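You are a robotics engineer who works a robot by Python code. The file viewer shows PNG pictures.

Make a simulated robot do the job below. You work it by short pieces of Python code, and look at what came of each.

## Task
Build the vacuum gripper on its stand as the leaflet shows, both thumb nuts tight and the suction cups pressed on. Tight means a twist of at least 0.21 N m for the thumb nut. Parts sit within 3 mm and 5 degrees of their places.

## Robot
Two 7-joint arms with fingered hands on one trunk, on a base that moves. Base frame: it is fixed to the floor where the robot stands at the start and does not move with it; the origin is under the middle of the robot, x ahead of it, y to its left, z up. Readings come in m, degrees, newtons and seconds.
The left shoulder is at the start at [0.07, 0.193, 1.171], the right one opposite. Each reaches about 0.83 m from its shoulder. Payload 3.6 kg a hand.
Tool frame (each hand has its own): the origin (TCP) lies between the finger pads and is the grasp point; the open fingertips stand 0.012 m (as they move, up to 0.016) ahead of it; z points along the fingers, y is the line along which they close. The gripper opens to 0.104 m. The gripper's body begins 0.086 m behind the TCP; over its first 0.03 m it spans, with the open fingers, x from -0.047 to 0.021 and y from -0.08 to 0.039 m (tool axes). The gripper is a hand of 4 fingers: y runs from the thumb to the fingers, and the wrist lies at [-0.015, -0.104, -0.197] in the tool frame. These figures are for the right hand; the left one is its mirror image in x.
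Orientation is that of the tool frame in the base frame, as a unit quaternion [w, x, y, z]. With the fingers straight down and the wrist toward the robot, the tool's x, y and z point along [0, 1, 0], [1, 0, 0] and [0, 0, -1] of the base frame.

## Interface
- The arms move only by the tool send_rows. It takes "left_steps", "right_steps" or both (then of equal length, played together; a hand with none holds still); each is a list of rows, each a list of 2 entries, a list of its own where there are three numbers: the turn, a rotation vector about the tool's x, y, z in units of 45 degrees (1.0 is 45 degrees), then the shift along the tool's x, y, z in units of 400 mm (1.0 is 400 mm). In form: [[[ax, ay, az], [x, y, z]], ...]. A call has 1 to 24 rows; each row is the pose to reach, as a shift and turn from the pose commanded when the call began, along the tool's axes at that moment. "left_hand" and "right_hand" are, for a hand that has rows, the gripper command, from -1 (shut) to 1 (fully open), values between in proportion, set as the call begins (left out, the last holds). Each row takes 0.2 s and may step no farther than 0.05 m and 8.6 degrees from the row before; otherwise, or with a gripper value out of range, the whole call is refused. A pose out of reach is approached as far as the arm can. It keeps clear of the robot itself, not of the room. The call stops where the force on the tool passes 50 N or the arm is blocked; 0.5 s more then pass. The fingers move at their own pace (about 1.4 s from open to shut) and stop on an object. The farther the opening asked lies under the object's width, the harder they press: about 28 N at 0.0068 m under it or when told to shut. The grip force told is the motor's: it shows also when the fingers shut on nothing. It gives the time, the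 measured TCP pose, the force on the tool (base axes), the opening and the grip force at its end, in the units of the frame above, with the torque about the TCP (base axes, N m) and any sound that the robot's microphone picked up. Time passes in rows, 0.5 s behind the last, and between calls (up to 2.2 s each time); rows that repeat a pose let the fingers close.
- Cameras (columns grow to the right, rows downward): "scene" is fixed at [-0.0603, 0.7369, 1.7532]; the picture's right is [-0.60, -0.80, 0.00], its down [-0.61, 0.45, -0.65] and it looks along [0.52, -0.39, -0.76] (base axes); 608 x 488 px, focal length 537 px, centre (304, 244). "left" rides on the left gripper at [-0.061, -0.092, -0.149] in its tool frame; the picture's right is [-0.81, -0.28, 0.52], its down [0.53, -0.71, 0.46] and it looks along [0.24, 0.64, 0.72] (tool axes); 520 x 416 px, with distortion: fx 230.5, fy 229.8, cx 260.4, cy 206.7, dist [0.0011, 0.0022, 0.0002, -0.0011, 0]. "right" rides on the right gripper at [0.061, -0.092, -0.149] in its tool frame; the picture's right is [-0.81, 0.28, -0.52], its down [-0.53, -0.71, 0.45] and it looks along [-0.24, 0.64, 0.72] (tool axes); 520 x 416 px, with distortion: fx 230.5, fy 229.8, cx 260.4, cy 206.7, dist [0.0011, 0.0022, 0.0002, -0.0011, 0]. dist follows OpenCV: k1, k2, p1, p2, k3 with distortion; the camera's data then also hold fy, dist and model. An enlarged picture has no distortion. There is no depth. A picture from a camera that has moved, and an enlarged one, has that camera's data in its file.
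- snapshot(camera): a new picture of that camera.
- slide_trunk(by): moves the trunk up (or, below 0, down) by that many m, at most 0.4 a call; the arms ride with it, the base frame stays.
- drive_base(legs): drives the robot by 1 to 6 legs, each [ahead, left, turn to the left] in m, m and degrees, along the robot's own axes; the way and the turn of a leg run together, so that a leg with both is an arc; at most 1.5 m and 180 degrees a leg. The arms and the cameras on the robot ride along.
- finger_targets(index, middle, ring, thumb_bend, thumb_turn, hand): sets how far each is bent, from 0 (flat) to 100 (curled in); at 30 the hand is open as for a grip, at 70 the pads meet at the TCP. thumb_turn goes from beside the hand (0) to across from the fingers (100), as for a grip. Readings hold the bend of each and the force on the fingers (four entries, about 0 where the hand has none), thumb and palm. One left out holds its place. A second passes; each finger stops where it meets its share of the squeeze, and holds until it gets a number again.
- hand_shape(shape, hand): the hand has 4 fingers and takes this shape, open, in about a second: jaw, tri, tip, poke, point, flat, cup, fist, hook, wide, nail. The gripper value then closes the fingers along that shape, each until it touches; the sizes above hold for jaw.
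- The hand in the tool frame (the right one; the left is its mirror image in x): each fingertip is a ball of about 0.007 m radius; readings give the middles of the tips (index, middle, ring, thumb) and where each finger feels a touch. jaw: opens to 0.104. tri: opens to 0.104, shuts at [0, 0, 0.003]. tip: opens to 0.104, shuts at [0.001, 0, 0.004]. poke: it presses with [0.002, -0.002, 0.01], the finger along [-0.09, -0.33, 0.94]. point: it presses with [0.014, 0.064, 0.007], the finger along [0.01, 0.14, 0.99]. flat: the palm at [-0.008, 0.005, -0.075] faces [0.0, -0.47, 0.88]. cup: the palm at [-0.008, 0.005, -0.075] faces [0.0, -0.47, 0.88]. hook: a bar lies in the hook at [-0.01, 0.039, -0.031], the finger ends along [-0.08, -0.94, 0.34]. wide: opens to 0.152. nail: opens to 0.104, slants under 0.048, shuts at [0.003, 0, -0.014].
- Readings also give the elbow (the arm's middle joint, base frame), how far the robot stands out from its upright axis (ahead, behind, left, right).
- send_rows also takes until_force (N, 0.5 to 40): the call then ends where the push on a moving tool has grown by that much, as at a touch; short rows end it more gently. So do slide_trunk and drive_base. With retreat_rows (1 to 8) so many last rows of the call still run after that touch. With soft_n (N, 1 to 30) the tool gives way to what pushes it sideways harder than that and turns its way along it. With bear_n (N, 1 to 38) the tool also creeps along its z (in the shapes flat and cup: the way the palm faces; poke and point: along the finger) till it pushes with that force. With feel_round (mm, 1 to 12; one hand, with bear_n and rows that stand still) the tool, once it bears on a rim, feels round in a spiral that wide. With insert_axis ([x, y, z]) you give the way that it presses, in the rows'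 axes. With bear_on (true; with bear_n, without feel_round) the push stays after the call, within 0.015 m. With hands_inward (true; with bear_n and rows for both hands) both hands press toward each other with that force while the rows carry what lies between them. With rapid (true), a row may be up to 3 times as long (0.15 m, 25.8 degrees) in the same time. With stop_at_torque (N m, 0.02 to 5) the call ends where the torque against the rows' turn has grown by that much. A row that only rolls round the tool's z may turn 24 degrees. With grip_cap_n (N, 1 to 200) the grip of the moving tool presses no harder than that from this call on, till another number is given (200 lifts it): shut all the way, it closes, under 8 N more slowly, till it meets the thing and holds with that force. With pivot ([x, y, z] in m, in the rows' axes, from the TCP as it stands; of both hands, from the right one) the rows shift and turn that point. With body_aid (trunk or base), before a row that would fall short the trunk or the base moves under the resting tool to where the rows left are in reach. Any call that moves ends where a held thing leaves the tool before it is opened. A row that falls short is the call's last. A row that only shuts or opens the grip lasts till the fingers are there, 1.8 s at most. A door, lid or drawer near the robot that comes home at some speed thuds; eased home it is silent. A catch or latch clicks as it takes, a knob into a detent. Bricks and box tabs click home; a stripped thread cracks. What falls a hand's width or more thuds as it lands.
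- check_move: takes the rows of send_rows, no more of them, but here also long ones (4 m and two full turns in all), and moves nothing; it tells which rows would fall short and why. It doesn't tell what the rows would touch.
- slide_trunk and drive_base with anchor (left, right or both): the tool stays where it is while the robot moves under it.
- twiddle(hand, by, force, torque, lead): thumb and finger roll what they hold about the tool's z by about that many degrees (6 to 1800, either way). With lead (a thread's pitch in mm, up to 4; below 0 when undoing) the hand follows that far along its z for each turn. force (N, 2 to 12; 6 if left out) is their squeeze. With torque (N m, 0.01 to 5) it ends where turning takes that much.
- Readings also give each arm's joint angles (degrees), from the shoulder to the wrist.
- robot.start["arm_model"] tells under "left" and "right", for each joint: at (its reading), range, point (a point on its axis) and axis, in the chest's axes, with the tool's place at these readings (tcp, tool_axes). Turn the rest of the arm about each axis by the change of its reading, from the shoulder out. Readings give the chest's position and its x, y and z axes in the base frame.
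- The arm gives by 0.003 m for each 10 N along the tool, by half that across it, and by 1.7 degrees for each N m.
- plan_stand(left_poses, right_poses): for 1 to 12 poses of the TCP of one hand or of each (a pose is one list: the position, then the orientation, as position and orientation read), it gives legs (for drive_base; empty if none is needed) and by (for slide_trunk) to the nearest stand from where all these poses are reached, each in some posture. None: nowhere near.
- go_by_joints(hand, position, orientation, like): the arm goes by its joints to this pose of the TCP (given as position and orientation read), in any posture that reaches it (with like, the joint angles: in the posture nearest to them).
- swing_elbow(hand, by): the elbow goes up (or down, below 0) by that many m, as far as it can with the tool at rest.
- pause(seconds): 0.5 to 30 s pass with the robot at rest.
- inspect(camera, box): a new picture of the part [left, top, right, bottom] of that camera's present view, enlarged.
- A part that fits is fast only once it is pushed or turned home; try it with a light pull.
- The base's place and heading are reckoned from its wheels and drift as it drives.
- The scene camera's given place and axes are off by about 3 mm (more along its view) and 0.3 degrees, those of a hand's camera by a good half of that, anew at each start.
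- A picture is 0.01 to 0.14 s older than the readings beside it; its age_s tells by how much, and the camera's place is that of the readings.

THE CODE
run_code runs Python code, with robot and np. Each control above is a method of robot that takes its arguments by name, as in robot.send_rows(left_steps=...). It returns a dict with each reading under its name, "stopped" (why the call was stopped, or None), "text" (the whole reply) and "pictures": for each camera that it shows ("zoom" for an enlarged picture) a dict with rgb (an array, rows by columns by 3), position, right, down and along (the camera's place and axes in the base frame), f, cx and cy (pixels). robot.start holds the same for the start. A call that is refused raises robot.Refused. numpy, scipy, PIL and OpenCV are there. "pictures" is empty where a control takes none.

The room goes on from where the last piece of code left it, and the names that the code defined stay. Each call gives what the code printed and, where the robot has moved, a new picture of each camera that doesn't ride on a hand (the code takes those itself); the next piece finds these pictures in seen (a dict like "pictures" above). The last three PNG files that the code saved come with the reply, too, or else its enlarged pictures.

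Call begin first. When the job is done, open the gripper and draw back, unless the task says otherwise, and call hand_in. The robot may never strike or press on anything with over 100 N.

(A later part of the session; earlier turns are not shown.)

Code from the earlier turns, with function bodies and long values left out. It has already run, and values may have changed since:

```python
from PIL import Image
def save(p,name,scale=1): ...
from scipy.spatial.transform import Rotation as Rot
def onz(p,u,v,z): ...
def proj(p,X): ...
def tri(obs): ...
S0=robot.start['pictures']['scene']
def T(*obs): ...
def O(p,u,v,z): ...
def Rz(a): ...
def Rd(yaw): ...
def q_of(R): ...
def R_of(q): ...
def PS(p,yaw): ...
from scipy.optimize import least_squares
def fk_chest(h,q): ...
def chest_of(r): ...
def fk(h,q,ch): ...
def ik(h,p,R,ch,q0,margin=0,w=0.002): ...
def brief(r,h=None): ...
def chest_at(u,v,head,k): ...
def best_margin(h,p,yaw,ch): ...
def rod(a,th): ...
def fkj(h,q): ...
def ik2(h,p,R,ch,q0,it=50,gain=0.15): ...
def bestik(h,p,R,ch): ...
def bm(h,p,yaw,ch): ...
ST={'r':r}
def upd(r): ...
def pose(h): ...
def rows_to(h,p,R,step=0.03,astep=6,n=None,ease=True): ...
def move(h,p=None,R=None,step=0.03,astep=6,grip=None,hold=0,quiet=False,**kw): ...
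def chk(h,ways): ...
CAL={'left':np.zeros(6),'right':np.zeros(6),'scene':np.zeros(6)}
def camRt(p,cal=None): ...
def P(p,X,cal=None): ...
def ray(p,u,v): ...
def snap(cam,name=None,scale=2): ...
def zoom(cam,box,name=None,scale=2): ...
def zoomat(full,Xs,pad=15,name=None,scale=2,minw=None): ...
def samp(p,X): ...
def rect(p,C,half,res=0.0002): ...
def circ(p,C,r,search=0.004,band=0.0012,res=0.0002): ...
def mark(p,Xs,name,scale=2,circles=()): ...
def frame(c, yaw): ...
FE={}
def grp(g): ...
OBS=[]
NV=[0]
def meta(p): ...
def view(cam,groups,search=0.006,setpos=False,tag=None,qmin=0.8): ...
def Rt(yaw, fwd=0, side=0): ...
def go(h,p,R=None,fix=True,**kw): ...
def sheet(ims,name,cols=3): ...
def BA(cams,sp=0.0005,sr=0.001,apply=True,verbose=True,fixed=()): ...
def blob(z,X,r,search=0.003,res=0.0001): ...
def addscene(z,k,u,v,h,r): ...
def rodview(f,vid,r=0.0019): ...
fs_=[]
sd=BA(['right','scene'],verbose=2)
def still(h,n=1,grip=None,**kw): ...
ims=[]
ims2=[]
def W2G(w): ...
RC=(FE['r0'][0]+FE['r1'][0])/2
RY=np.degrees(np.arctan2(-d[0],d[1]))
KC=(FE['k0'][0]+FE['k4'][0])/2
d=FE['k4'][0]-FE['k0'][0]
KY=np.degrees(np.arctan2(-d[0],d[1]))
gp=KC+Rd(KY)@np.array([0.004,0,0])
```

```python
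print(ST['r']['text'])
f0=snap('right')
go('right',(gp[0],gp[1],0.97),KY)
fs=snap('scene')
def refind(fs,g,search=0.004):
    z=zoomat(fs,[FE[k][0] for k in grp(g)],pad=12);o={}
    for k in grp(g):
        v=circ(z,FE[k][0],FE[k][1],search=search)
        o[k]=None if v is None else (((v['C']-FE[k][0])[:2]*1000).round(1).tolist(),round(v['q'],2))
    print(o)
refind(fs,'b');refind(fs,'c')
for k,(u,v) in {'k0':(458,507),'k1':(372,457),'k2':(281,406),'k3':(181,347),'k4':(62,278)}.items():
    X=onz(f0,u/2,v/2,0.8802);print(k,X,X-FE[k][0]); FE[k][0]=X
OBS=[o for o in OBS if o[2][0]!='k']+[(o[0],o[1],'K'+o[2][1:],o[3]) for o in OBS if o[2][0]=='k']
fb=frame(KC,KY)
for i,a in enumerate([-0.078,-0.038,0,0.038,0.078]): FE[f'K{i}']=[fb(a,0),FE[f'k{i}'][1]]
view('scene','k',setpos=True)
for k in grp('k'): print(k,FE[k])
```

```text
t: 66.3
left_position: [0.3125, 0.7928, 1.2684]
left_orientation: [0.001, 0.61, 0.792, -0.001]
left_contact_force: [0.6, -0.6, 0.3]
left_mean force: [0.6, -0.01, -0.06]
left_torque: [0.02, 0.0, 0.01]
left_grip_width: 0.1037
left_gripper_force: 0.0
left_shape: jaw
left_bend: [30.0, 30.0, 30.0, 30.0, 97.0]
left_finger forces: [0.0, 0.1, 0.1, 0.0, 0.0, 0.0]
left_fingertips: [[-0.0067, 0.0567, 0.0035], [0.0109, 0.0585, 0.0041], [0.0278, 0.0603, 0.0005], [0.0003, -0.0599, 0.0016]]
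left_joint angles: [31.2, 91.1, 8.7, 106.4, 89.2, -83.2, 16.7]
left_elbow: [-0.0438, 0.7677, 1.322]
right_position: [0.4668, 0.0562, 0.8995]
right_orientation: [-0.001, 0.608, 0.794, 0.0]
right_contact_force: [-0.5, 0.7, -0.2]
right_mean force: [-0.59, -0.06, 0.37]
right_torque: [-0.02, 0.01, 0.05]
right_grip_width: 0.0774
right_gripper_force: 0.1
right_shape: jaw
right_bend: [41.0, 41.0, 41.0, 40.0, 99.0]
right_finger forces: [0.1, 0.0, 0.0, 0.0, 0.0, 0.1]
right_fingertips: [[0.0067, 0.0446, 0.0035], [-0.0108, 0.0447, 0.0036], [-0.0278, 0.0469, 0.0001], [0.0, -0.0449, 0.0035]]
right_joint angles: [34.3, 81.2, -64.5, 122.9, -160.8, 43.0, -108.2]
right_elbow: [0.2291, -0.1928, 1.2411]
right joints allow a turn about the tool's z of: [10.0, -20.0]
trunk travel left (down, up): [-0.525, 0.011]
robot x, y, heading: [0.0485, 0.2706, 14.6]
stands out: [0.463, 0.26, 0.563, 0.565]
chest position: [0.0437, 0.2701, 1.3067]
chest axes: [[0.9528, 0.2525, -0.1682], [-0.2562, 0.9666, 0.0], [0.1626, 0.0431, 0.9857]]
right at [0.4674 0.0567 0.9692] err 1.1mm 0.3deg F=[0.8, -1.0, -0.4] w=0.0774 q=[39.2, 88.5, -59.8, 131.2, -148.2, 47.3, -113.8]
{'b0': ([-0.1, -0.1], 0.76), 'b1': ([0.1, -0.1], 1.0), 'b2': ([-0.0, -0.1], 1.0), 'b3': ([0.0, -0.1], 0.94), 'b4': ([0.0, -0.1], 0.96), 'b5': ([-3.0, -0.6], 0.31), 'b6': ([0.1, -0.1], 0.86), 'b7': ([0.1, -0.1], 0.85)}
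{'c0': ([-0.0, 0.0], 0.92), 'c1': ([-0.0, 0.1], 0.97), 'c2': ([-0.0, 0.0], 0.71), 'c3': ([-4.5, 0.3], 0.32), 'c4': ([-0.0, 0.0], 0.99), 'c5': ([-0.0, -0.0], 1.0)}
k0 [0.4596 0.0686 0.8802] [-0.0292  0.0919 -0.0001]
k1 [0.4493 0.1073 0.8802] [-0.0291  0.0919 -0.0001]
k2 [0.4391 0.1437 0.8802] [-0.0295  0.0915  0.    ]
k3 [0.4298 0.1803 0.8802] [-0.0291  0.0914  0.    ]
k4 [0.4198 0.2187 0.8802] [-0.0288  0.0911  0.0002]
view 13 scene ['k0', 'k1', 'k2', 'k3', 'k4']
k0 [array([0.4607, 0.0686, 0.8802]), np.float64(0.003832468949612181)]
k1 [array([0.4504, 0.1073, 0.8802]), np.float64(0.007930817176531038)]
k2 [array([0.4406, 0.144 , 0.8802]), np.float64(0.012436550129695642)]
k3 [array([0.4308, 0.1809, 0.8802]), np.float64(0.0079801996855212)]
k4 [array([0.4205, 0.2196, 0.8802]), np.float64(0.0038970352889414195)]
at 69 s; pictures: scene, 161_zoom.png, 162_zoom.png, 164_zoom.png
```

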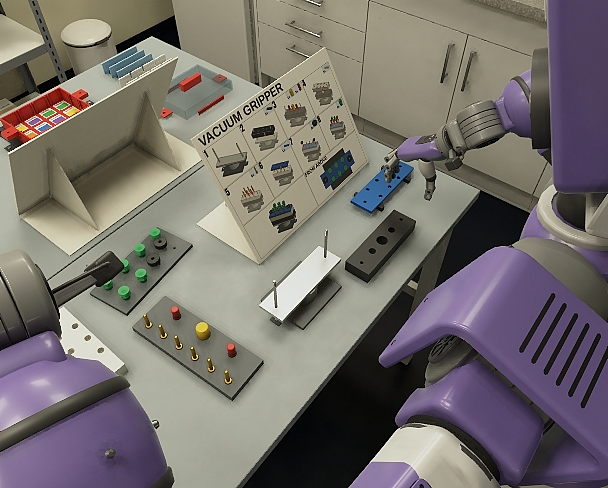

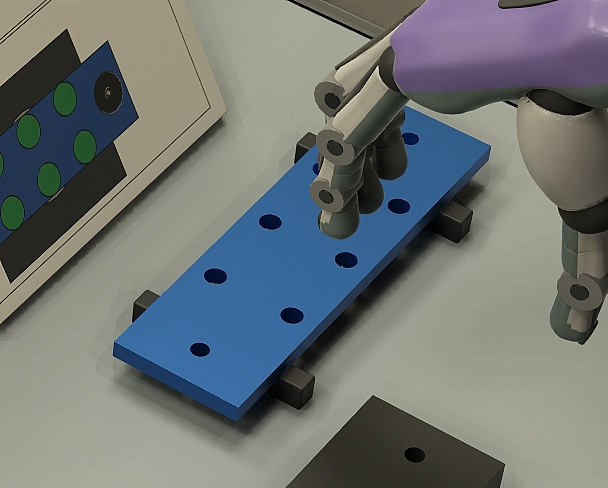

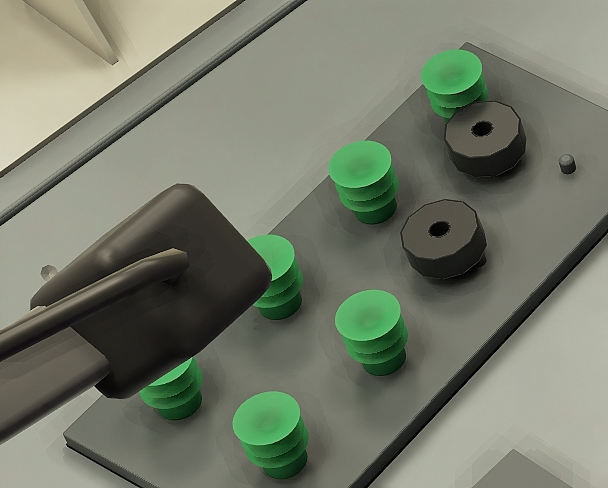

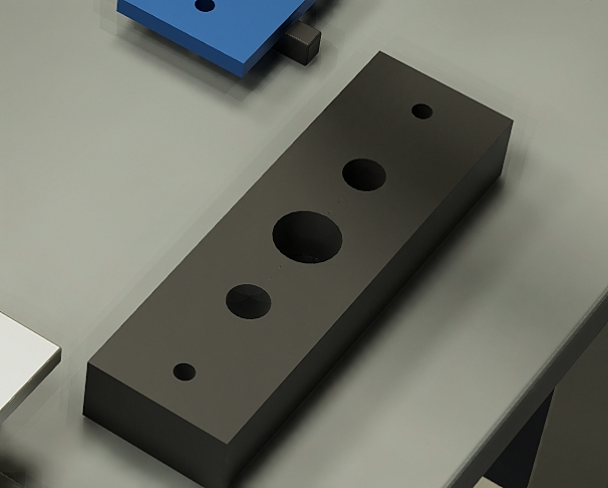

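```python
KC=(FE['k0'][0]+FE['k4'][0])/2; d=FE['k4'][0]-FE['k0'][0]; KY=np.degrees(np.arctan2(-d[0],d[1])); print(KC,KY)
gp=KC+Rd(KY)@np.array([0.004,0,0])
print(chk('right',[((gp[0],gp[1],0.97),KY),((gp[0],gp[1],0.871),KY),((gp[0],gp[1],1.03),KY),((RC[0],RC[1],1.03),RY),((RC[0],RC[1],0.92),RY)]))
ch=chest_of(ST['r'])
for z in (0.871,1.03): print(bestik('right',(gp[0],gp[1],z),Rd(KY),ch))
```

```text
[0.4406 0.1441 0.8802] 14.90521745457723
right hand would fall short: row 2 (row 2: joint 5 at its end (1 is at the shoulder); short by 0.046 m and 0.0 degrees; another posture of the arm reaches the last pose; with body_aid the robot looks for a place from which the rows are in reach)
right fingertips at the last pose, as now bent (base frame): [[0.491, 0.372, 0.916], [0.495, 0.356, 0.916], [0.501, 0.34, 0.92], [0.405, 0.343, 0.917]]
None
(array([  48.2508,   73.5904,  -54.275 ,  143.7306, -143.3142,   77.0534, -111.197 ]), np.float64(8.570618892393362e-09), array([114.2508,  73.4096,  92.725 ,   0.2694,  20.6858,  37.9466,  60.803 ]))
at 69 s; pictures: scene
```

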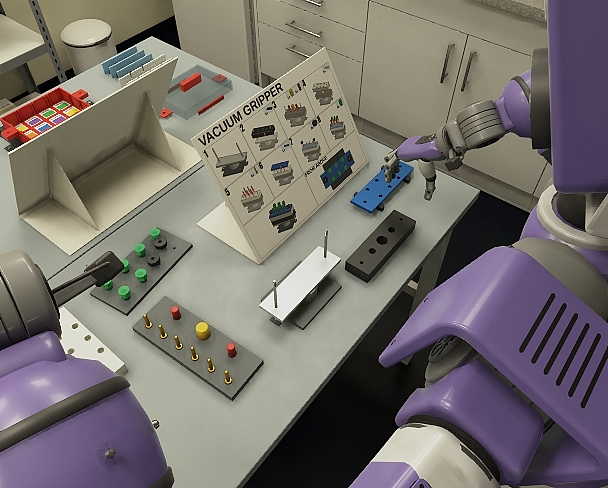

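```python
def apply_map(x,c0):
    Rm=Rz(np.degrees(x[2])); tf=lambda X:c0+Rm@(np.array(X)-c0)+np.array([x[0],x[1],0])
    for k in FE: FE[k][0]=tf(FE[k][0])
    R,t=camRt(S0); R0,t0=camRt(S0,np.zeros(6))
    CAL['scene']=np.r_[Rot.from_matrix(R0.T@Rm@R).as_rotvec(),R0.T@(tf(t)-t0)]
    for o in OBS:
        m=o[1]
        if m['cam']!='scene' and m.get('ep')!=EP[0]:
            m['position']=tf(m['position'])
            for a in('right','down','along'): m[a]=Rm@np.array(m[a])
EP=[0]
def reloc(first):
    obs=[o for o in OBS if o[0]>=first and o[1]['cam']!='scene']
    for o in obs: o[1]['ep']=EP[0]
    c0=np.mean([FE[o[2]][0] for o in obs],0)
    def f(x):
        Rm=Rz(np.degrees(x[2]));res=[]
        for o in obs:
            X=c0+Rm@(FE[o[2]][0]-c0)+np.array([x[0],x[1],0]);res.append((P(o[1],X)-o[3])/o[1]['f']*np.linalg.norm(X-o[1]['position']))
        return np.concatenate(res)*1000
    s=least_squares(f,np.zeros(3),x_scale=1e-3,loss='soft_l1',f_scale=0.5)
    print('reloc mm',s.x[:2]*1000,'deg',np.degrees(s.x[2]),'rms',np.sqrt(np.mean(s.fun**2)),len(obs)); apply_map(s.x,c0)
def geom():
    global RC,RY
    RC=(FE['r0'][0]+FE['r1'][0])/2; d=FE['r1'][0]-FE['r0'][0]; RY=np.degrees(np.arctan2(-d[0],d[1])); print('stand',RC,RY)
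go('right',(0.50,0.05,1.05),Rt(20),fix=False)
r=upd(robot.drive_base(legs=[[-0.10,0,0]])); brief(r); print(r['robot x, y, heading'])
EP[0]+=1; first=NV[0]+1
for p,R in [((0.44,-0.02,1.05),Rt(20)),((0.44,0.08,1.06),Rt(35)),((0.42,0.14,1.08),Rt(15))]:
    go('right',p,R,fix=False); f=view('right','kb'); rodview(f,NV[0])
reloc(first); geom(); save(f,'r.png')
```

```text
right at [0.5006 0.0502 1.0518] err 1.9mm 0.2deg F=[-0.4, -0.2, -0.2] w=0.0774 q=[47.3, 91.6, -50.0, 128.5, -122.0, 50.1, -135.8]
t=71.5 stopped=None
 left: p=[0.217, 0.7664, 1.2694] yaw=14.9 tilt=0.0 F=[0.5, 1.3, 0.1] M=[0.02, -0.02, 0.01] w=0.1037 gf=0.1 q=[31.3, 91.1, 8.7, 106.4, 89.2, -83.2, 16.7]
 right: p=[0.4067, 0.0262, 1.0516] yaw=20.0 tilt=0.3 F=[0.2, -0.4, 0.3] M=[-0.02, -0.01, 0.0] w=0.0774 gf=0.0 q=[47.2, 91.9, -50.1, 128.7, -122.4, 49.8, -135.5]
[-0.0445, 0.2475, 15.1]
right at [ 0.442  -0.018   1.0486] err 3.2mm 0.0deg F=[0.2, -0.4, -0.1] w=0.0774 q=[46.6, 92.6, -49.6, 117.7, -112.2, 44.1, -149.4]
view 14 right ['k0', 'k1', 'k2', 'k3', 'k4', 'b1', 'b2', 'b3', 'b4', 'b5', 'b6', 'b7']
r0 [-0.5  0.1  0. ] 66
right at [0.4395 0.0787 1.062 ] err 2.4mm 0.2deg F=[0.2, 0.5, 0.3] w=0.0774 q=[51.9, 77.7, -45.6, 119.9, -112.2, 57.3, -158.1]
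view 15 right ['k0', 'k1', 'k2', 'k3', 'k4', 'b0', 'b1', 'b4']
r0 [2.  0.7 0. ] 91
r1 [2.  1.1 0. ] 138
right at [0.4181 0.138  1.0803] err 2.8mm 0.3deg F=[-0.5, 0.4, -0.6] w=0.0774 q=[57.6, 63.5, -47.0, 130.0, -131.8, 83.8, -124.0]
view 16 right ['k1', 'k2', 'k3', 'k4', 'b0', 'b1']
r0 [ 2.  -0.7  0. ] 113
reloc mm [ 0.7074 -0.251 ] deg -0.15848925337965966 rms 1.086640827935619 30
stand [0.4485 0.3552 0.98  ] 14.723788879106728
at 76 s; pictures: scene, r.png
```

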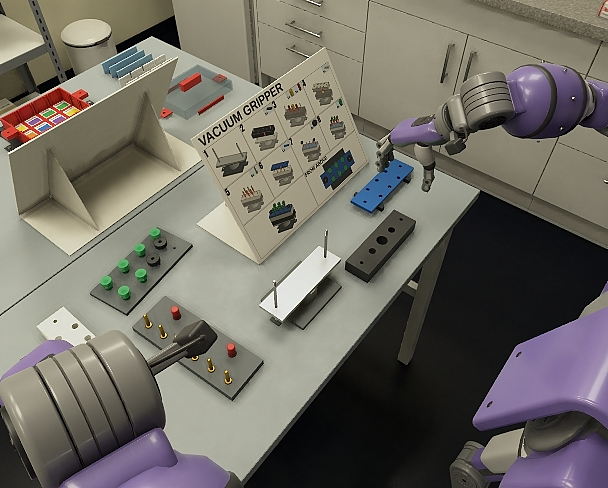

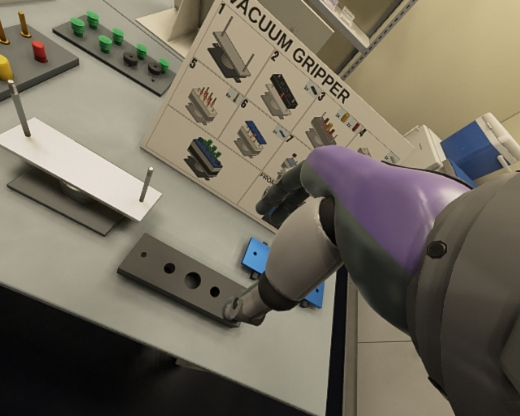

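```python
def resid(o): 
    X=FE[o[2]][0]; return np.linalg.norm(P(o[1],X)-o[3])/o[1]['f']*np.linalg.norm(X-o[1]['position'])*1000
print([(o[0],o[2],round(resid(o),1)) for o in OBS if resid(o)>2.0])
OBS=[o for o in OBS if resid(o)<=2.5]
KC=(FE['k0'][0]+FE['k4'][0])/2; d=FE['k4'][0]-FE['k0'][0]; KY=np.degrees(np.arctan2(-d[0],d[1])); print(KC,KY)
gp=KC+Rd(KY)@np.array([0.004,0,0])
print(chk('right',[((gp[0],gp[1],0.97),KY),((gp[0],gp[1],0.871),KY),((gp[0],gp[1],1.03),KY),((RC[0],RC[1],1.03),RY),((RC[0],RC[1],0.92),RY)]))
go('right',(gp[0],gp[1],0.98),KY)
go('right',(gp[0],gp[1],0.90),KY)
f=snap('right','r.png');refind(f,'k');fs=snap('scene');refind(fs,'k')
zoomat(fs,[KC],minw=120,name='a.png')
```

```text
[(10, 'w0', np.float64(2.2)), (10, 'w2', np.float64(2.2)), (10, 'w3', np.float64(2.3)), (10, 'w4', np.float64(2.4)), (10, 'w5', np.float64(2.4)), (10, 'w6', np.float64(2.5)), (12, 'w7', np.float64(2.0)), (14, 'k2', np.float64(2.0)), (14, 'k3', np.float64(2.3)), (14, 'k4', np.float64(2.6)), (14, 'r0', np.float64(3.2)), (16, 'b0', np.float64(2.1))]
[0.4414 0.144  0.8802] 14.74672820119757
every row is in reach
right fingertips at the last pose, as now bent (base frame): [[0.492, 0.374, 0.915], [0.496, 0.357, 0.915], [0.501, 0.341, 0.919], [0.405, 0.345, 0.916]]
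right at [0.4402 0.1475 0.9801] err 0.4mm 0.2deg F=[-0.5, -0.2, -0.3] w=0.0774 q=[48.5, 58.7, -53.5, 120.0, -145.8, 71.4, -123.4]
right at [0.4382 0.149  0.9005] err 2.5mm 0.3deg F=[-0.2, 0.1, -0.4] w=0.0774 q=[41.8, 54.9, -57.5, 111.8, -155.3, 62.1, -121.2]
{'k0': ([0.5, -0.9], 1.0), 'k1': ([-3.6, -4.5], 0.39), 'k2': ([0.2, -0.6], 0.92), 'k3': ([0.1, -0.6], 0.89), 'k4': ([0.1, -0.7], 1.0)}
{'k0': ([-5.0, -5.2], 0.38), 'k1': ([0.1, -0.1], 0.96), 'k2': ([0.1, -0.1], 0.99), 'k3': ([0.1, -0.0], 0.94), 'k4': ([0.1, -0.1], 0.96)}
at 80 s; pictures: scene, r.png, a.png
```

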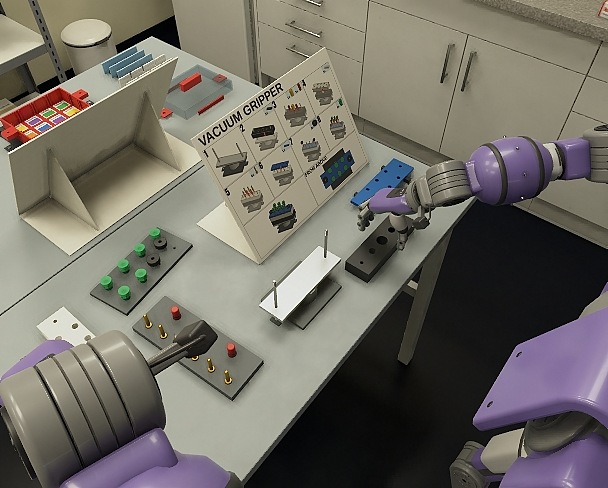

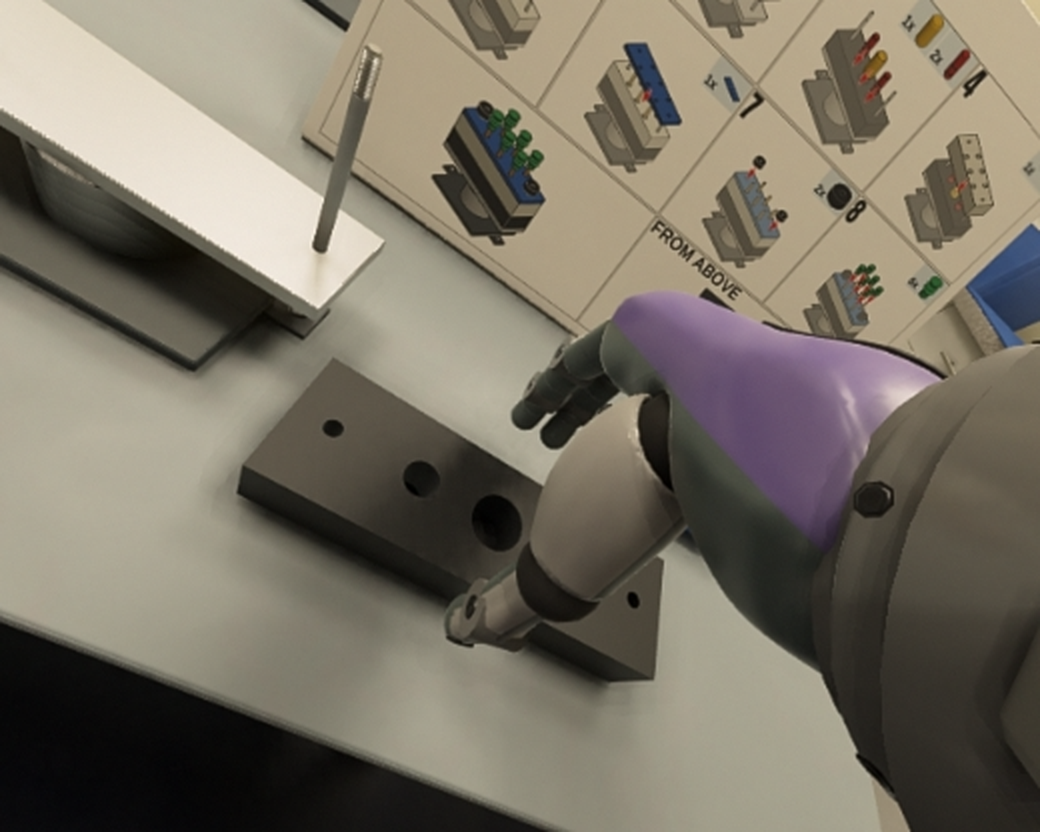

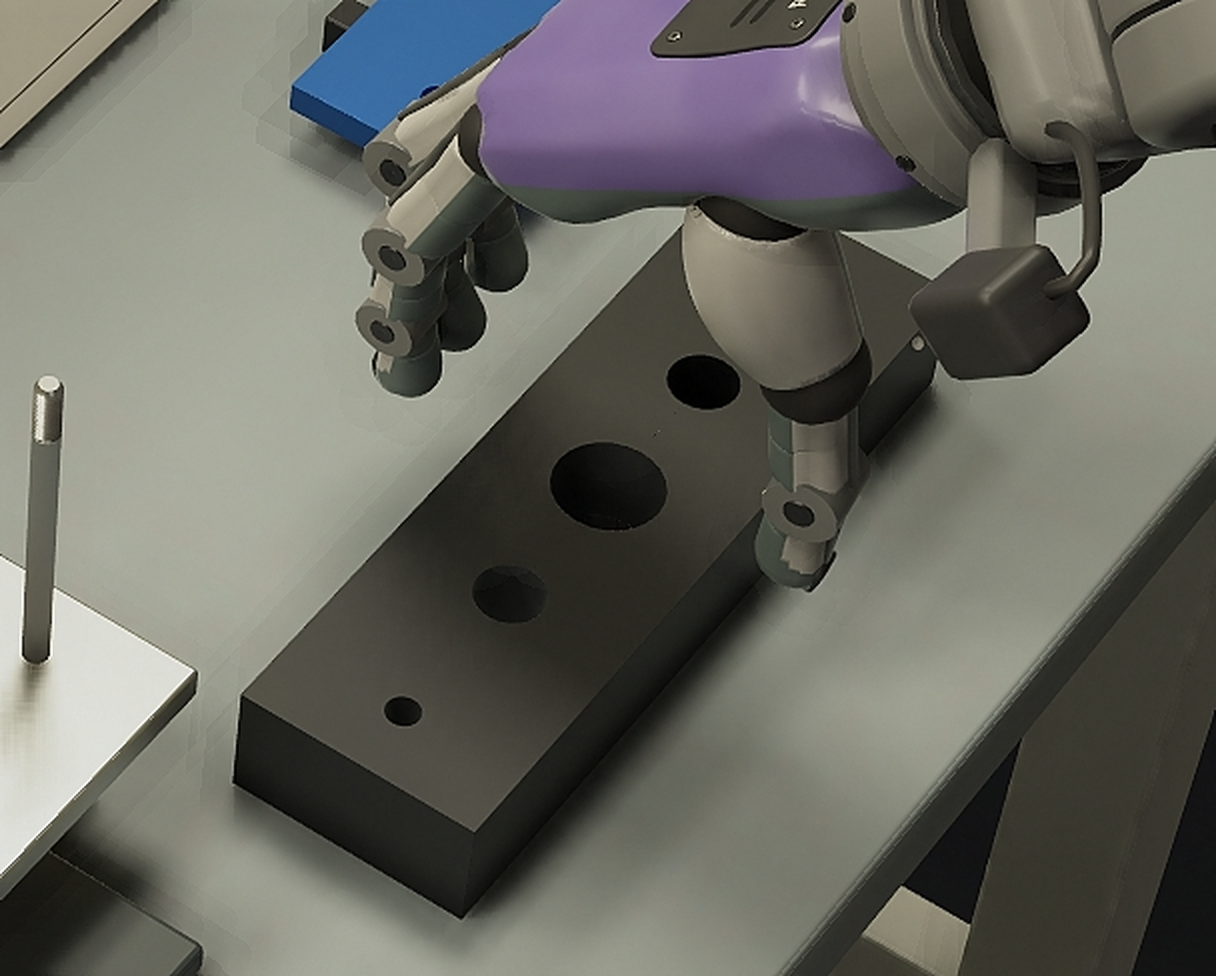

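```python
def measure(f,keys,search=0.003,qmin=0.8,pad=16,one=False):
    H,W=f['rgb'].shape[:2];R,t=camRt(f);out=[]
    keys=[k for k in keys if (FE[k][0]-t)@R[:,2]>0.03 and 8<P(f,FE[k][0])[0]<W-8 and 8<P(f,FE[k][0])[1]<H-8]
    gs={}
    for k in keys: gs.setdefault(k if k[0]=='r' and not one else k[0],[]).append(k)
    for g,ks in gs.items():
        z=zoomat(f,[FE[k][0] for k in ks],pad=pad)
        for k in ks:
            if k[0]=='r':
                v=blob(z,FE[k][0],0.0019,search=search);ok=v and v['q']>50
            else:
                v=circ(z,FE[k][0],FE[k][1],search=search);ok=v and v['q']>qmin and abs(v['r']-FE[k][1])<max(0.0004,0.06*FE[k][1])
            if ok: out.append((meta(z),k,v['uv']))
    return out
def handerr(h,ms,sr=0.001,sp=0.003):
    # returns (rotvec, shift): true tool pose = reading corrected by these (about the TCP)
    p,R=pose(h)
    def f(x):
        Rn=Rot.from_rotvec(x[:3]).as_matrix();res=[]
        for m,k,uv in ms:
            X=FE[k][0];Xr=p+Rn.T@(X-p-x[3:])
            res.append((P(m,Xr)-uv)/m['f']*np.linalg.norm(X-m['position'])/0.0001)
        return np.r_[np.concatenate(res),x[:3]/sr,x[3:]/sp]
    s=least_squares(f,np.zeros(6),x_scale=1e-3,loss='soft_l1',f_scale=2)
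    return s.x,np.sqrt(np.mean(s.fun[:-6]**2))*0.1
def rel(h,d,n=1,hold=2,rv=(0,0,0),**kw):
    p,R=pose(h);d=R.T@np.array(d,float);rv=R.T@np.array(rv,float)
    rows=[[list(map(float,rv*(i+1)/n/45)),list(map(float,d*(i+1)/n/0.4))] for i in range(n)]
    g=kw.pop('grip',None)
    if g is not None: kw[h+'_hand']=g
    return upd(robot.send_rows(**{h+'_steps':rows+[rows[-1]]*hold},**kw))
cum=np.zeros(3);p00=pose('right')[0]
for d in [(0,0,0),(1,0,0),(1,0,0),(1,0,0),(-1,0,0),(-1,0,0),(0,-1,0),(0,-1,0),(0,1,0),(0,0,2),(0,0,-1),(0,0,-1),(0.3,0,0),(0.3,0,0),(0.3,0,0)]:
    r=rel('right',np.array(d)/1000);cum+=d
    f=snap('right');x,e=handerr('right',measure(f,['k0','k2','k3','k4']))
    rd=(pose('right')[0]-p00)*1000
    print('cmd',cum,'read',rd.round(1),'true',(rd+x[3:]*1000).round(1),'rot',np.degrees(x[:3]).round(2),round(e,2))
```

```text
cmd [0. 0. 0.] read [0.1 0.  0.2] true [ 0.   0.6 -0. ] rot [ 0.05  0.01 -0.06] 0.05
cmd [1. 0. 0.] read [1.4 1.4 0.8] true [1.7 1.2 1.7] rot [ 0.02  0.01 -0.03] 0.03
cmd [2. 0. 0.] read [ 2.8  0.7 -0.1] true [2.6 0.5 0.9] rot [ 0.05  0.01 -0.08] 0.05
cmd [3. 0. 0.] read [ 5.3 -0.2 -0.3] true [ 4.4  0.9 -0.3] rot [ 0.06  0.01 -0.12] 0.06
cmd [2. 0. 0.] read [4.6 0.3 0.2] true [5.5 1.2 1. ] rot [ 0.05  0.01 -0.08] 0.05
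cmd [1. 0. 0.] read [0.7 0.5 0.9] true [0.2 1.1 1.9] rot [ 0.05  0.01 -0.08] 0.06
cmd [ 1. -1.  0.] read [ 1.9 -0.4  0.4] true [ 1.9 -0.6  0.9] rot [ 0.04  0.01 -0.05] 0.05
cmd [ 1. -2.  0.] read [ 3.3 -3.6 -0.8] true [ 2.4 -3.5 -1.9] rot [ 0.06  0.01 -0.07] 0.06
cmd [ 1. -1.  0.] read [ 2.7 -0.8 -2.2] true [ 2.4 -1.4 -2.2] rot [ 0.01  0.   -0.  ] 0.03
cmd [ 1. -1.  2.] read [ 1.9 -1.4  0. ] true [ 2.2 -1.7  0.4] rot [ 0.03  0.01 -0.02] 0.04
cmd [ 1. -1.  1.] read [ 1.4 -0.2 -0.2] true [1.5 0.6 0.3] rot [ 0.05  0.01 -0.09] 0.05
cmd [ 1. -1.  0.] read [ 2.5 -1.7 -1.4] true [ 2.9 -1.3 -1.1] rot [ 0.03  0.01 -0.03] 0.04
cmd [ 1.3 -1.   0. ] read [ 2.5 -1.7 -1.5] true [ 2.9 -1.3 -1.3] rot [ 0.03  0.01 -0.02] 0.05
cmd [ 1.6 -1.   0. ] read [ 2.5 -1.7 -1.4] true [ 2.9 -1.3 -1.2] rot [ 0.03  0.01 -0.02] 0.05
cmd [ 1.9 -1.   0. ] read [ 2.5 -1.7 -1.4] true [ 2.9 -1.3 -1.2] rot [ 0.03  0.01 -0.03] 0.05
at 90 s; pictures: scene, 237_zoom.png, 240_zoom.png, 243_zoom.png
```

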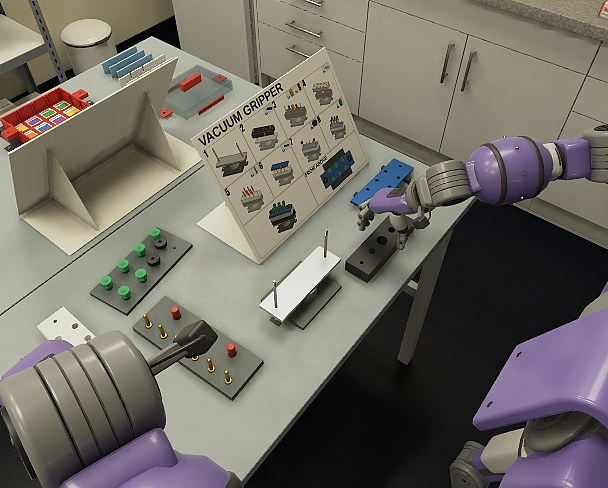

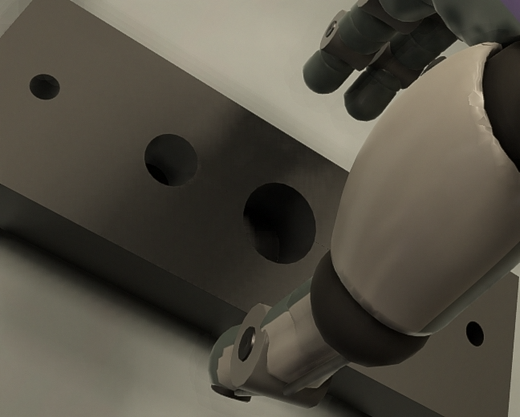

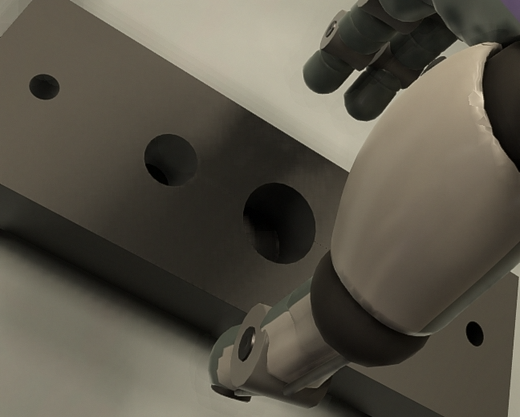

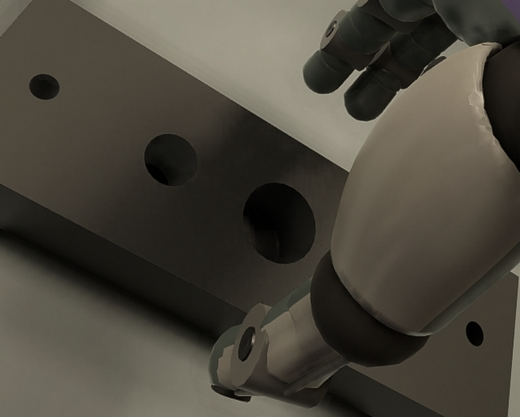

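```python
def probe(lbl):
    f=snap('right');x,e=handerr('right',measure(f,['k0','k2','k3','k4']))
    rd=(pose('right')[0]-p00)*1000;r=ST['r']
    print(lbl,'cmd',cum.round(1),'read',rd.round(1),'true',(rd+x[3:]*1000).round(1),'t',r['t'],r['right_joint angles'],r['chest position'])
for d in [(0.3,0,0)]*3+[(-0.45,0,0)]*2+[(-0.6,0,0)]*3:
    rel('right',np.array(d)/1000);cum+=d;probe('small')
for d in [(1,0,0),(-1,0,0),(0,1,0),(0,0,1),(0,0,-1)]:
    rel('right',np.array(d)/1000,n=5,hold=5);cum+=d;probe('slow')
for d in [(1,0,0),(-1,0,0),(0,1,0),(0,-1,0),(0,0,1),(0,0,-1)]:
    rel('right',np.array(d)/1000,n=1,hold=0,until_force=5);cum+=d;probe('uf')
Image.new('RGB',(8,8)).save('n.png')
```

```text
small cmd [ 2.2 -1.   0. ] read [ 2.2 -0.7 -0.5] true [ 2.6 -1.   0.9] t 91.1 [41.9, 55.1, -57.5, 111.1, -155.1, 61.4, -121.5] [-0.0503, 0.2467, 1.3073]
small cmd [ 2.5 -1.   0. ] read [ 2.2 -0.8 -0.5] true [ 2.6 -1.   1. ] t 91.8 [41.9, 55.1, -57.5, 111.1, -155.1, 61.4, -121.5] [-0.0503, 0.2467, 1.3073]
small cmd [ 2.8 -1.   0. ] read [ 2.2 -0.7 -0.5] true [ 2.7 -0.9  0.9] t 92.5 [41.9, 55.1, -57.5, 111.1, -155.1, 61.4, -121.5] [-0.0503, 0.2467, 1.3073]
small cmd [ 2.3 -1.   0. ] read [ 2.2 -0.7 -0.5] true [ 2.7 -1.   0.9] t 93.2 [41.9, 55.1, -57.5, 111.1, -155.1, 61.4, -121.5] [-0.0503, 0.2467, 1.3073]
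small cmd [ 1.9 -1.   0. ] read [ 2.2 -0.7 -0.5] true [ 2.7 -1.   0.9] t 93.9 [41.9, 55.1, -57.5, 111.1, -155.1, 61.4, -121.5] [-0.0503, 0.2467, 1.3073]
small cmd [ 1.3 -1.   0. ] read [ 2.3 -2.4 -1.6] true [ 1.6 -1.8 -2. ] t 94.6 [41.8, 55.3, -57.5, 111.2, -155.2, 61.3, -121.5] [-0.0502, 0.2467, 1.3073]
small cmd [ 0.7 -1.   0. ] read [ 1.9 -2.  -1.4] true [ 1.7 -2.4 -2. ] t 95.3 [41.7, 55.2, -57.5, 111.4, -155.3, 61.5, -121.4] [-0.0503, 0.2467, 1.3073]
small cmd [ 0.1 -1.   0. ] read [ 1.2 -1.8 -0.8] true [ 1.8 -1.7  0.4] t 96.0 [41.7, 55.2, -57.5, 111.7, -155.3, 61.8, -121.2] [-0.0503, 0.2467, 1.3073]
slow cmd [ 1.1 -1.   0. ] read [ 3.1 -1.5 -1.4] true [ 2.2 -1.1 -0.6] t 98.1 [41.8, 55.1, -57.5, 111.3, -155.3, 61.5, -121.4] [-0.0503, 0.2467, 1.3073]
slow cmd [ 0.1 -1.   0. ] read [ 1.5 -1.9 -0.7] true [ 0.6 -2.  -0.2] t 100.2 [41.7, 55.2, -57.5, 111.6, -155.4, 61.6, -121.2] [-0.0503, 0.2467, 1.3073]
slow cmd [0.1 0.  0. ] read [ 2.1 -0.6 -0.7] true [ 2.  -2.  -0.2] t 102.3 [41.8, 55.0, -57.5, 111.4, -155.4, 61.7, -121.3] [-0.0503, 0.2467, 1.3073]
slow cmd [0.1 0.  1. ] read [ 2.7 -0.9 -0.5] true [ 2.2 -1.1 -0.2] t 104.4 [41.8, 55.1, -57.5, 111.5, -155.3, 61.8, -121.3] [-0.0503, 0.2467, 1.3073]
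slow cmd [0.1 0.  0. ] read [ 2.7 -0.9 -0.5] true [ 2.2 -1.1 -0.2] t 106.5 [41.8, 55.1, -57.5, 111.5, -155.3, 61.8, -121.3] [-0.0503, 0.2467, 1.3073]
uf cmd [1.1 0.  0. ] read [ 3.1  0.3 -0.3] true [ 2.1 -0.2  0.2] t 107.1 [42.0, 54.9, -57.5, 111.3, -155.1, 61.7, -121.5] [-0.0502, 0.2468, 1.3073]
uf cmd [0.1 0.  0. ] read [ 2.8 -0.8 -0.2] true [ 2.9 -1.6 -0.6] t 107.8 [41.9, 55.0, -57.5, 111.4, -155.3, 61.8, -121.3] [-0.0503, 0.2467, 1.3073]
uf cmd [0.1 1.  0. ] read [ 0.5 -0.1 -1.6] true [-0.  -0.4 -1.2] t 108.3 [41.8, 54.9, -57.6, 111.6, -155.4, 62.0, -121.2] [-0.0503, 0.2467, 1.3073]
uf cmd [0.1 0.  0. ] read [ 0.3  0.  -1.8] true [-0.3 -0.2 -1.4] t 108.7 [41.8, 54.9, -57.6, 111.6, -155.4, 62.0, -121.2] [-0.0503, 0.2467, 1.3073]
uf cmd [0.1 0.  1. ] read [ 1.6 -0.8  0.9] true [ 2.2 -1.4  0.5] t 109.3 [41.9, 55.0, -57.5, 111.6, -155.2, 62.0, -121.3] [-0.0503, 0.2466, 1.3073]
uf cmd [0.1 0.  0. ] read [ 0.5 -0.4 -1.1] true [-0.1 -0.2 -0.4] t 110.0 [41.8, 54.9, -57.6, 111.5, -155.4, 61.9, -121.2] [-0.0502, 0.2467, 1.3073]
at 110 s; pictures: scene, n.png
```

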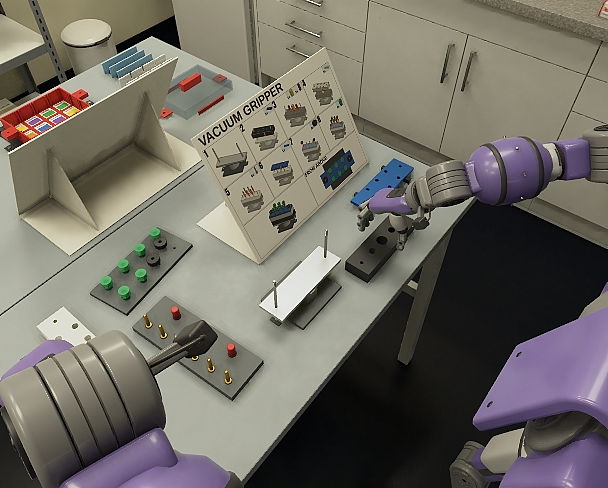

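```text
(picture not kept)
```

```python
CM={}
def cm_reset(h,sp=0.0012):
    p,R=pose(h);CM[h]=dict(p=p.copy(),R=R.copy(),vp=sp**2,vr=0.2**2)
def cm_meas(h):
    c=CM[h];p,R=pose(h)
    if np.linalg.norm(p-c['p'])>0.005 or np.degrees(Rot.from_matrix(c['R'].T@R).magnitude())>1.2: cm_reset(h);return
    k=c['vp']/(c['vp']+0.00095**2);c['p']=c['p']+k*(p-c['p']);c['vp']*=1-k
    k=c['vr']/(c['vr']+0.15**2);c['R']=c['R']@Rot.from_rotvec(k*Rot.from_matrix(c['R'].T@R).as_rotvec()).as_matrix();c['vr']*=1-k
def mkrows(p0,R0,p,R,step,astep,ease=True):
    d=R0.T@(p-p0); rv=Rot.from_matrix(R0.T@R).as_rotvec(degrees=True)
    n=max(1,int(np.ceil(max(np.linalg.norm(d)/step,np.linalg.norm(rv)/astep)*(1.3 if ease else 1)-1e-6)))
    s=np.arange(1,n+1)/n
    if ease and n>2: s=0.5*s+0.5*(1-np.cos(np.pi*s))/2
    return [[list(map(float,rv*t/45)),list(map(float,d*t/0.4))] for t in s]
def go(h,p=None,R=None,step=0.03,astep=6,grip=None,hold=2,ease=True,quiet=False,meas=True,**kw):
    c=CM[h]
    if np.isscalar(R): R=Rd(R)
    if R is None: R=c['R']
    p=c['p'].copy() if p is None else np.array(p,float)
    for it in range(8):
        c=CM[h];rows=mkrows(c['p'],c['R'],p,R,step,astep,ease); more=len(rows)+hold>24
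        rows=rows[:22] if more else rows+[rows[-1]]*hold
        a={h+'_steps':rows}
        if grip is not None: a[h+'_hand']=grip
        r=upd(robot.send_rows(**a,**kw))
        if r['stopped'] or 'bear_n' in kw or 'soft_n' in kw: cm_reset(h);break
        d=np.array(rows[-1][1])*0.4;rv=np.array(rows[-1][0])*45
        c['p']=c['p']+c['R']@d;c['R']=c['R']@Rot.from_rotvec(rv,degrees=True).as_matrix()
        c['vp']+=(np.radians(np.sqrt(c['vr']))*np.linalg.norm(d))**2+(0.002*np.linalg.norm(d))**2+0.00012**2;c['vr']+=(0.002*np.linalg.norm(rv))**2+0.01**2
        if not more:
            if meas and (np.linalg.norm(d)>0.0012 or np.linalg.norm(rv)>0.5): cm_meas(h)
            break
    p1,R1=pose(h); ea=np.degrees(Rot.from_matrix(R1.T@R).magnitude())
    if not quiet or r['stopped'] or np.linalg.norm(p1-p)>0.005:
        print(f"{h} {p1} d={((p1-p)*1000).round(1)} {ea:.1f}deg F={r.get(h+'_mean force',r[h+'_contact_force'])} M={r[h+'_torque']} w={r[h+'_grip_width']} gf={r[h+'_gripper_force']} q={[int(a) for a in r[h+'_joint angles']]}"+(f" STOP: {r['stopped']}" if r['stopped'] else ''))
    return r
def extra(r):
    return [l for l in r['text'].split('\n') if not l.startswith(('left_','right_','t:','trunk travel','robot x','stands out','chest'))]
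cm_reset('left');cm_reset('right');CM['right']['p']=p00+(cum+np.array([1.5,-0.5,-0.7]))/1000;CM['right']['vp']=0.0003**2
go('right',(gp[0],gp[1],0.905),KY);probe('pre')
for i in range(2):
    r=still('right',2,bear_n=3);print(extra(r));probe('creep')
    if pose('right')[0][2]<0.885: break
cm_reset('right')
```

```text
right [0.4419 0.1479 0.9038] d=[ 1.6  0.  -1.2] 0.6deg F=[-0.15, 0.11, 0.02] M=[0.01, 0.03, 0.01] w=0.0774 gf=0.1 q=[42, 55, -57, 112, -155, 62, -121]
pre cmd [0.1 0.  0. ] read [ 3.7 -1.1  3.3] true [ 3.3 -1.1  3.5] t 110.7 [42.2, 55.3, -57.6, 112.1, -155.3, 62.2, -121.7] [-0.0503, 0.2467, 1.3073]
["right joints allow a turn about the tool's z of: [320.0, -30.0]"]
creep cmd [0.1 0.  0. ] read [3.1 0.2 2.1] true [ 2.6 -0.   2.7] t 111.4 [42.1, 55.1, -57.6, 111.8, -155.4, 61.9, -121.7] [-0.0502, 0.2467, 1.3073]
["right joints allow a turn about the tool's z of: [320.0, -30.0]"]
creep cmd [0.1 0.  0. ] read [ 2.7 -0.9 -1.3] true [ 2.6 -0.7 -0.8] t 112.1 [41.9, 55.0, -57.7, 111.5, -155.7, 61.6, -121.7] [-0.0503, 0.2467, 1.3073]
at 112 s; pictures: scene, 305_zoom.png, 308_zoom.png, 311_zoom.png
```

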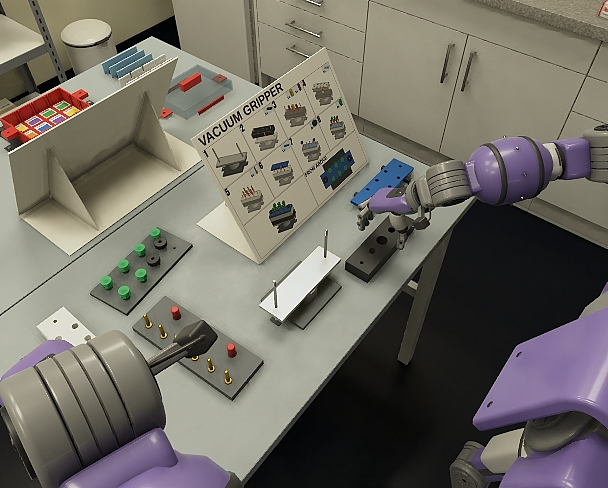

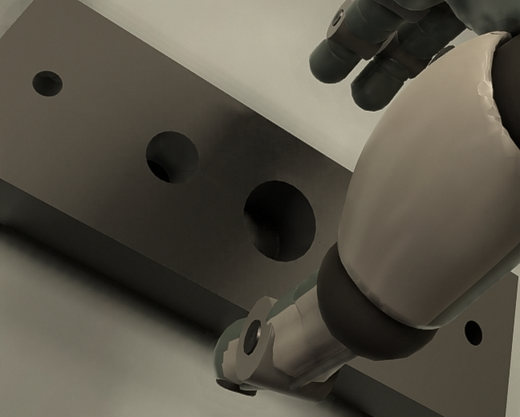

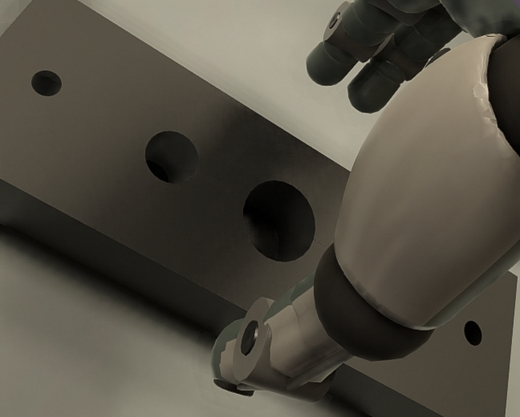

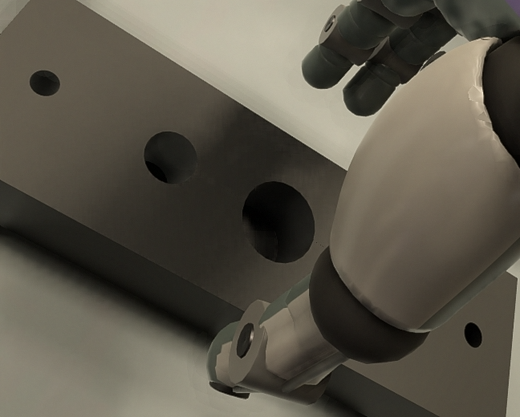

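```python
go('right',(gp[0],gp[1],0.885),KY,step=0.01)
go('right',(gp[0],gp[1],0.870),KY,step=0.01,until_force=6)
r=still('right',3,-1,grip_cap_n=28);brief(r,'right');print(r['right_finger forces'],r['right_fingertips'],extra(r))
go('right',(gp[0],gp[1],0.89),KY,step=0.006,hold=4);r=ST['r'];print(r['right_finger forces'],r['right_fingertips'],extra(r))
f=snap('right','r.png');fs=snap('scene');zoomat(fs,[KC],minw=120,name='a.png')
```

```text
right [0.4401 0.149  0.8854] d=[-0.2  1.1  0.4] 0.3deg F=[0.06, -0.39, -0.02] M=[0.0, 0.01, 0.02] w=0.0774 gf=0.0 q=[40, 54, -58, 109, -156, 59, -121]
right [0.4405 0.1488 0.8719] d=[0.2 0.9 1.9] 0.3deg F=[-0.35, -0.21, -0.47] M=[-0.05, -0.01, -0.02] w=0.0774 gf=0.1 q=[39, 53, -58, 107, -158, 58, -120]
t=116.1 stopped=None
 right: p=[0.4404, 0.1486, 0.8717] yaw=14.8 tilt=0.2 F=[-1.4, 0.5, -0.4] M=[0.03, 0.07, 0.05] w=0.0458 gf=27.4 q=[39.9, 53.2, -58.8, 107.3, -158.3, 57.9, -120.8]
[15.2, 8.7, 3.7, 0.1, 28.0, 0.1] [[0.0057, 0.0325, 0.0043], [-0.011, 0.0321, 0.004], [-0.0283, 0.032, -0.0006], [-0.0001, -0.0351, 0.0035]] ["right joints allow a turn about the tool's z of: [350.0, -30.0]"]
right [0.4406 0.146  0.8892] d=[ 0.3 -1.9 -0.8] 0.4deg F=[-0.35, -0.3, -4.34] M=[0.0, -0.03, 0.01] w=0.0448 gf=27.3 q=[41, 54, -58, 110, -156, 60, -121]
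[15.3, 8.5, 3.3, 0.1, 27.1, 0.0] [[0.0054, 0.0321, 0.0043], [-0.0112, 0.0324, 0.0038], [-0.0266, 0.0322, 0.0002], [0.0014, -0.0358, 0.0032]] ["right joints allow a turn about the tool's z of: [350.0, -30.0]"]
at 118 s; pictures: scene, r.png, a.png
```

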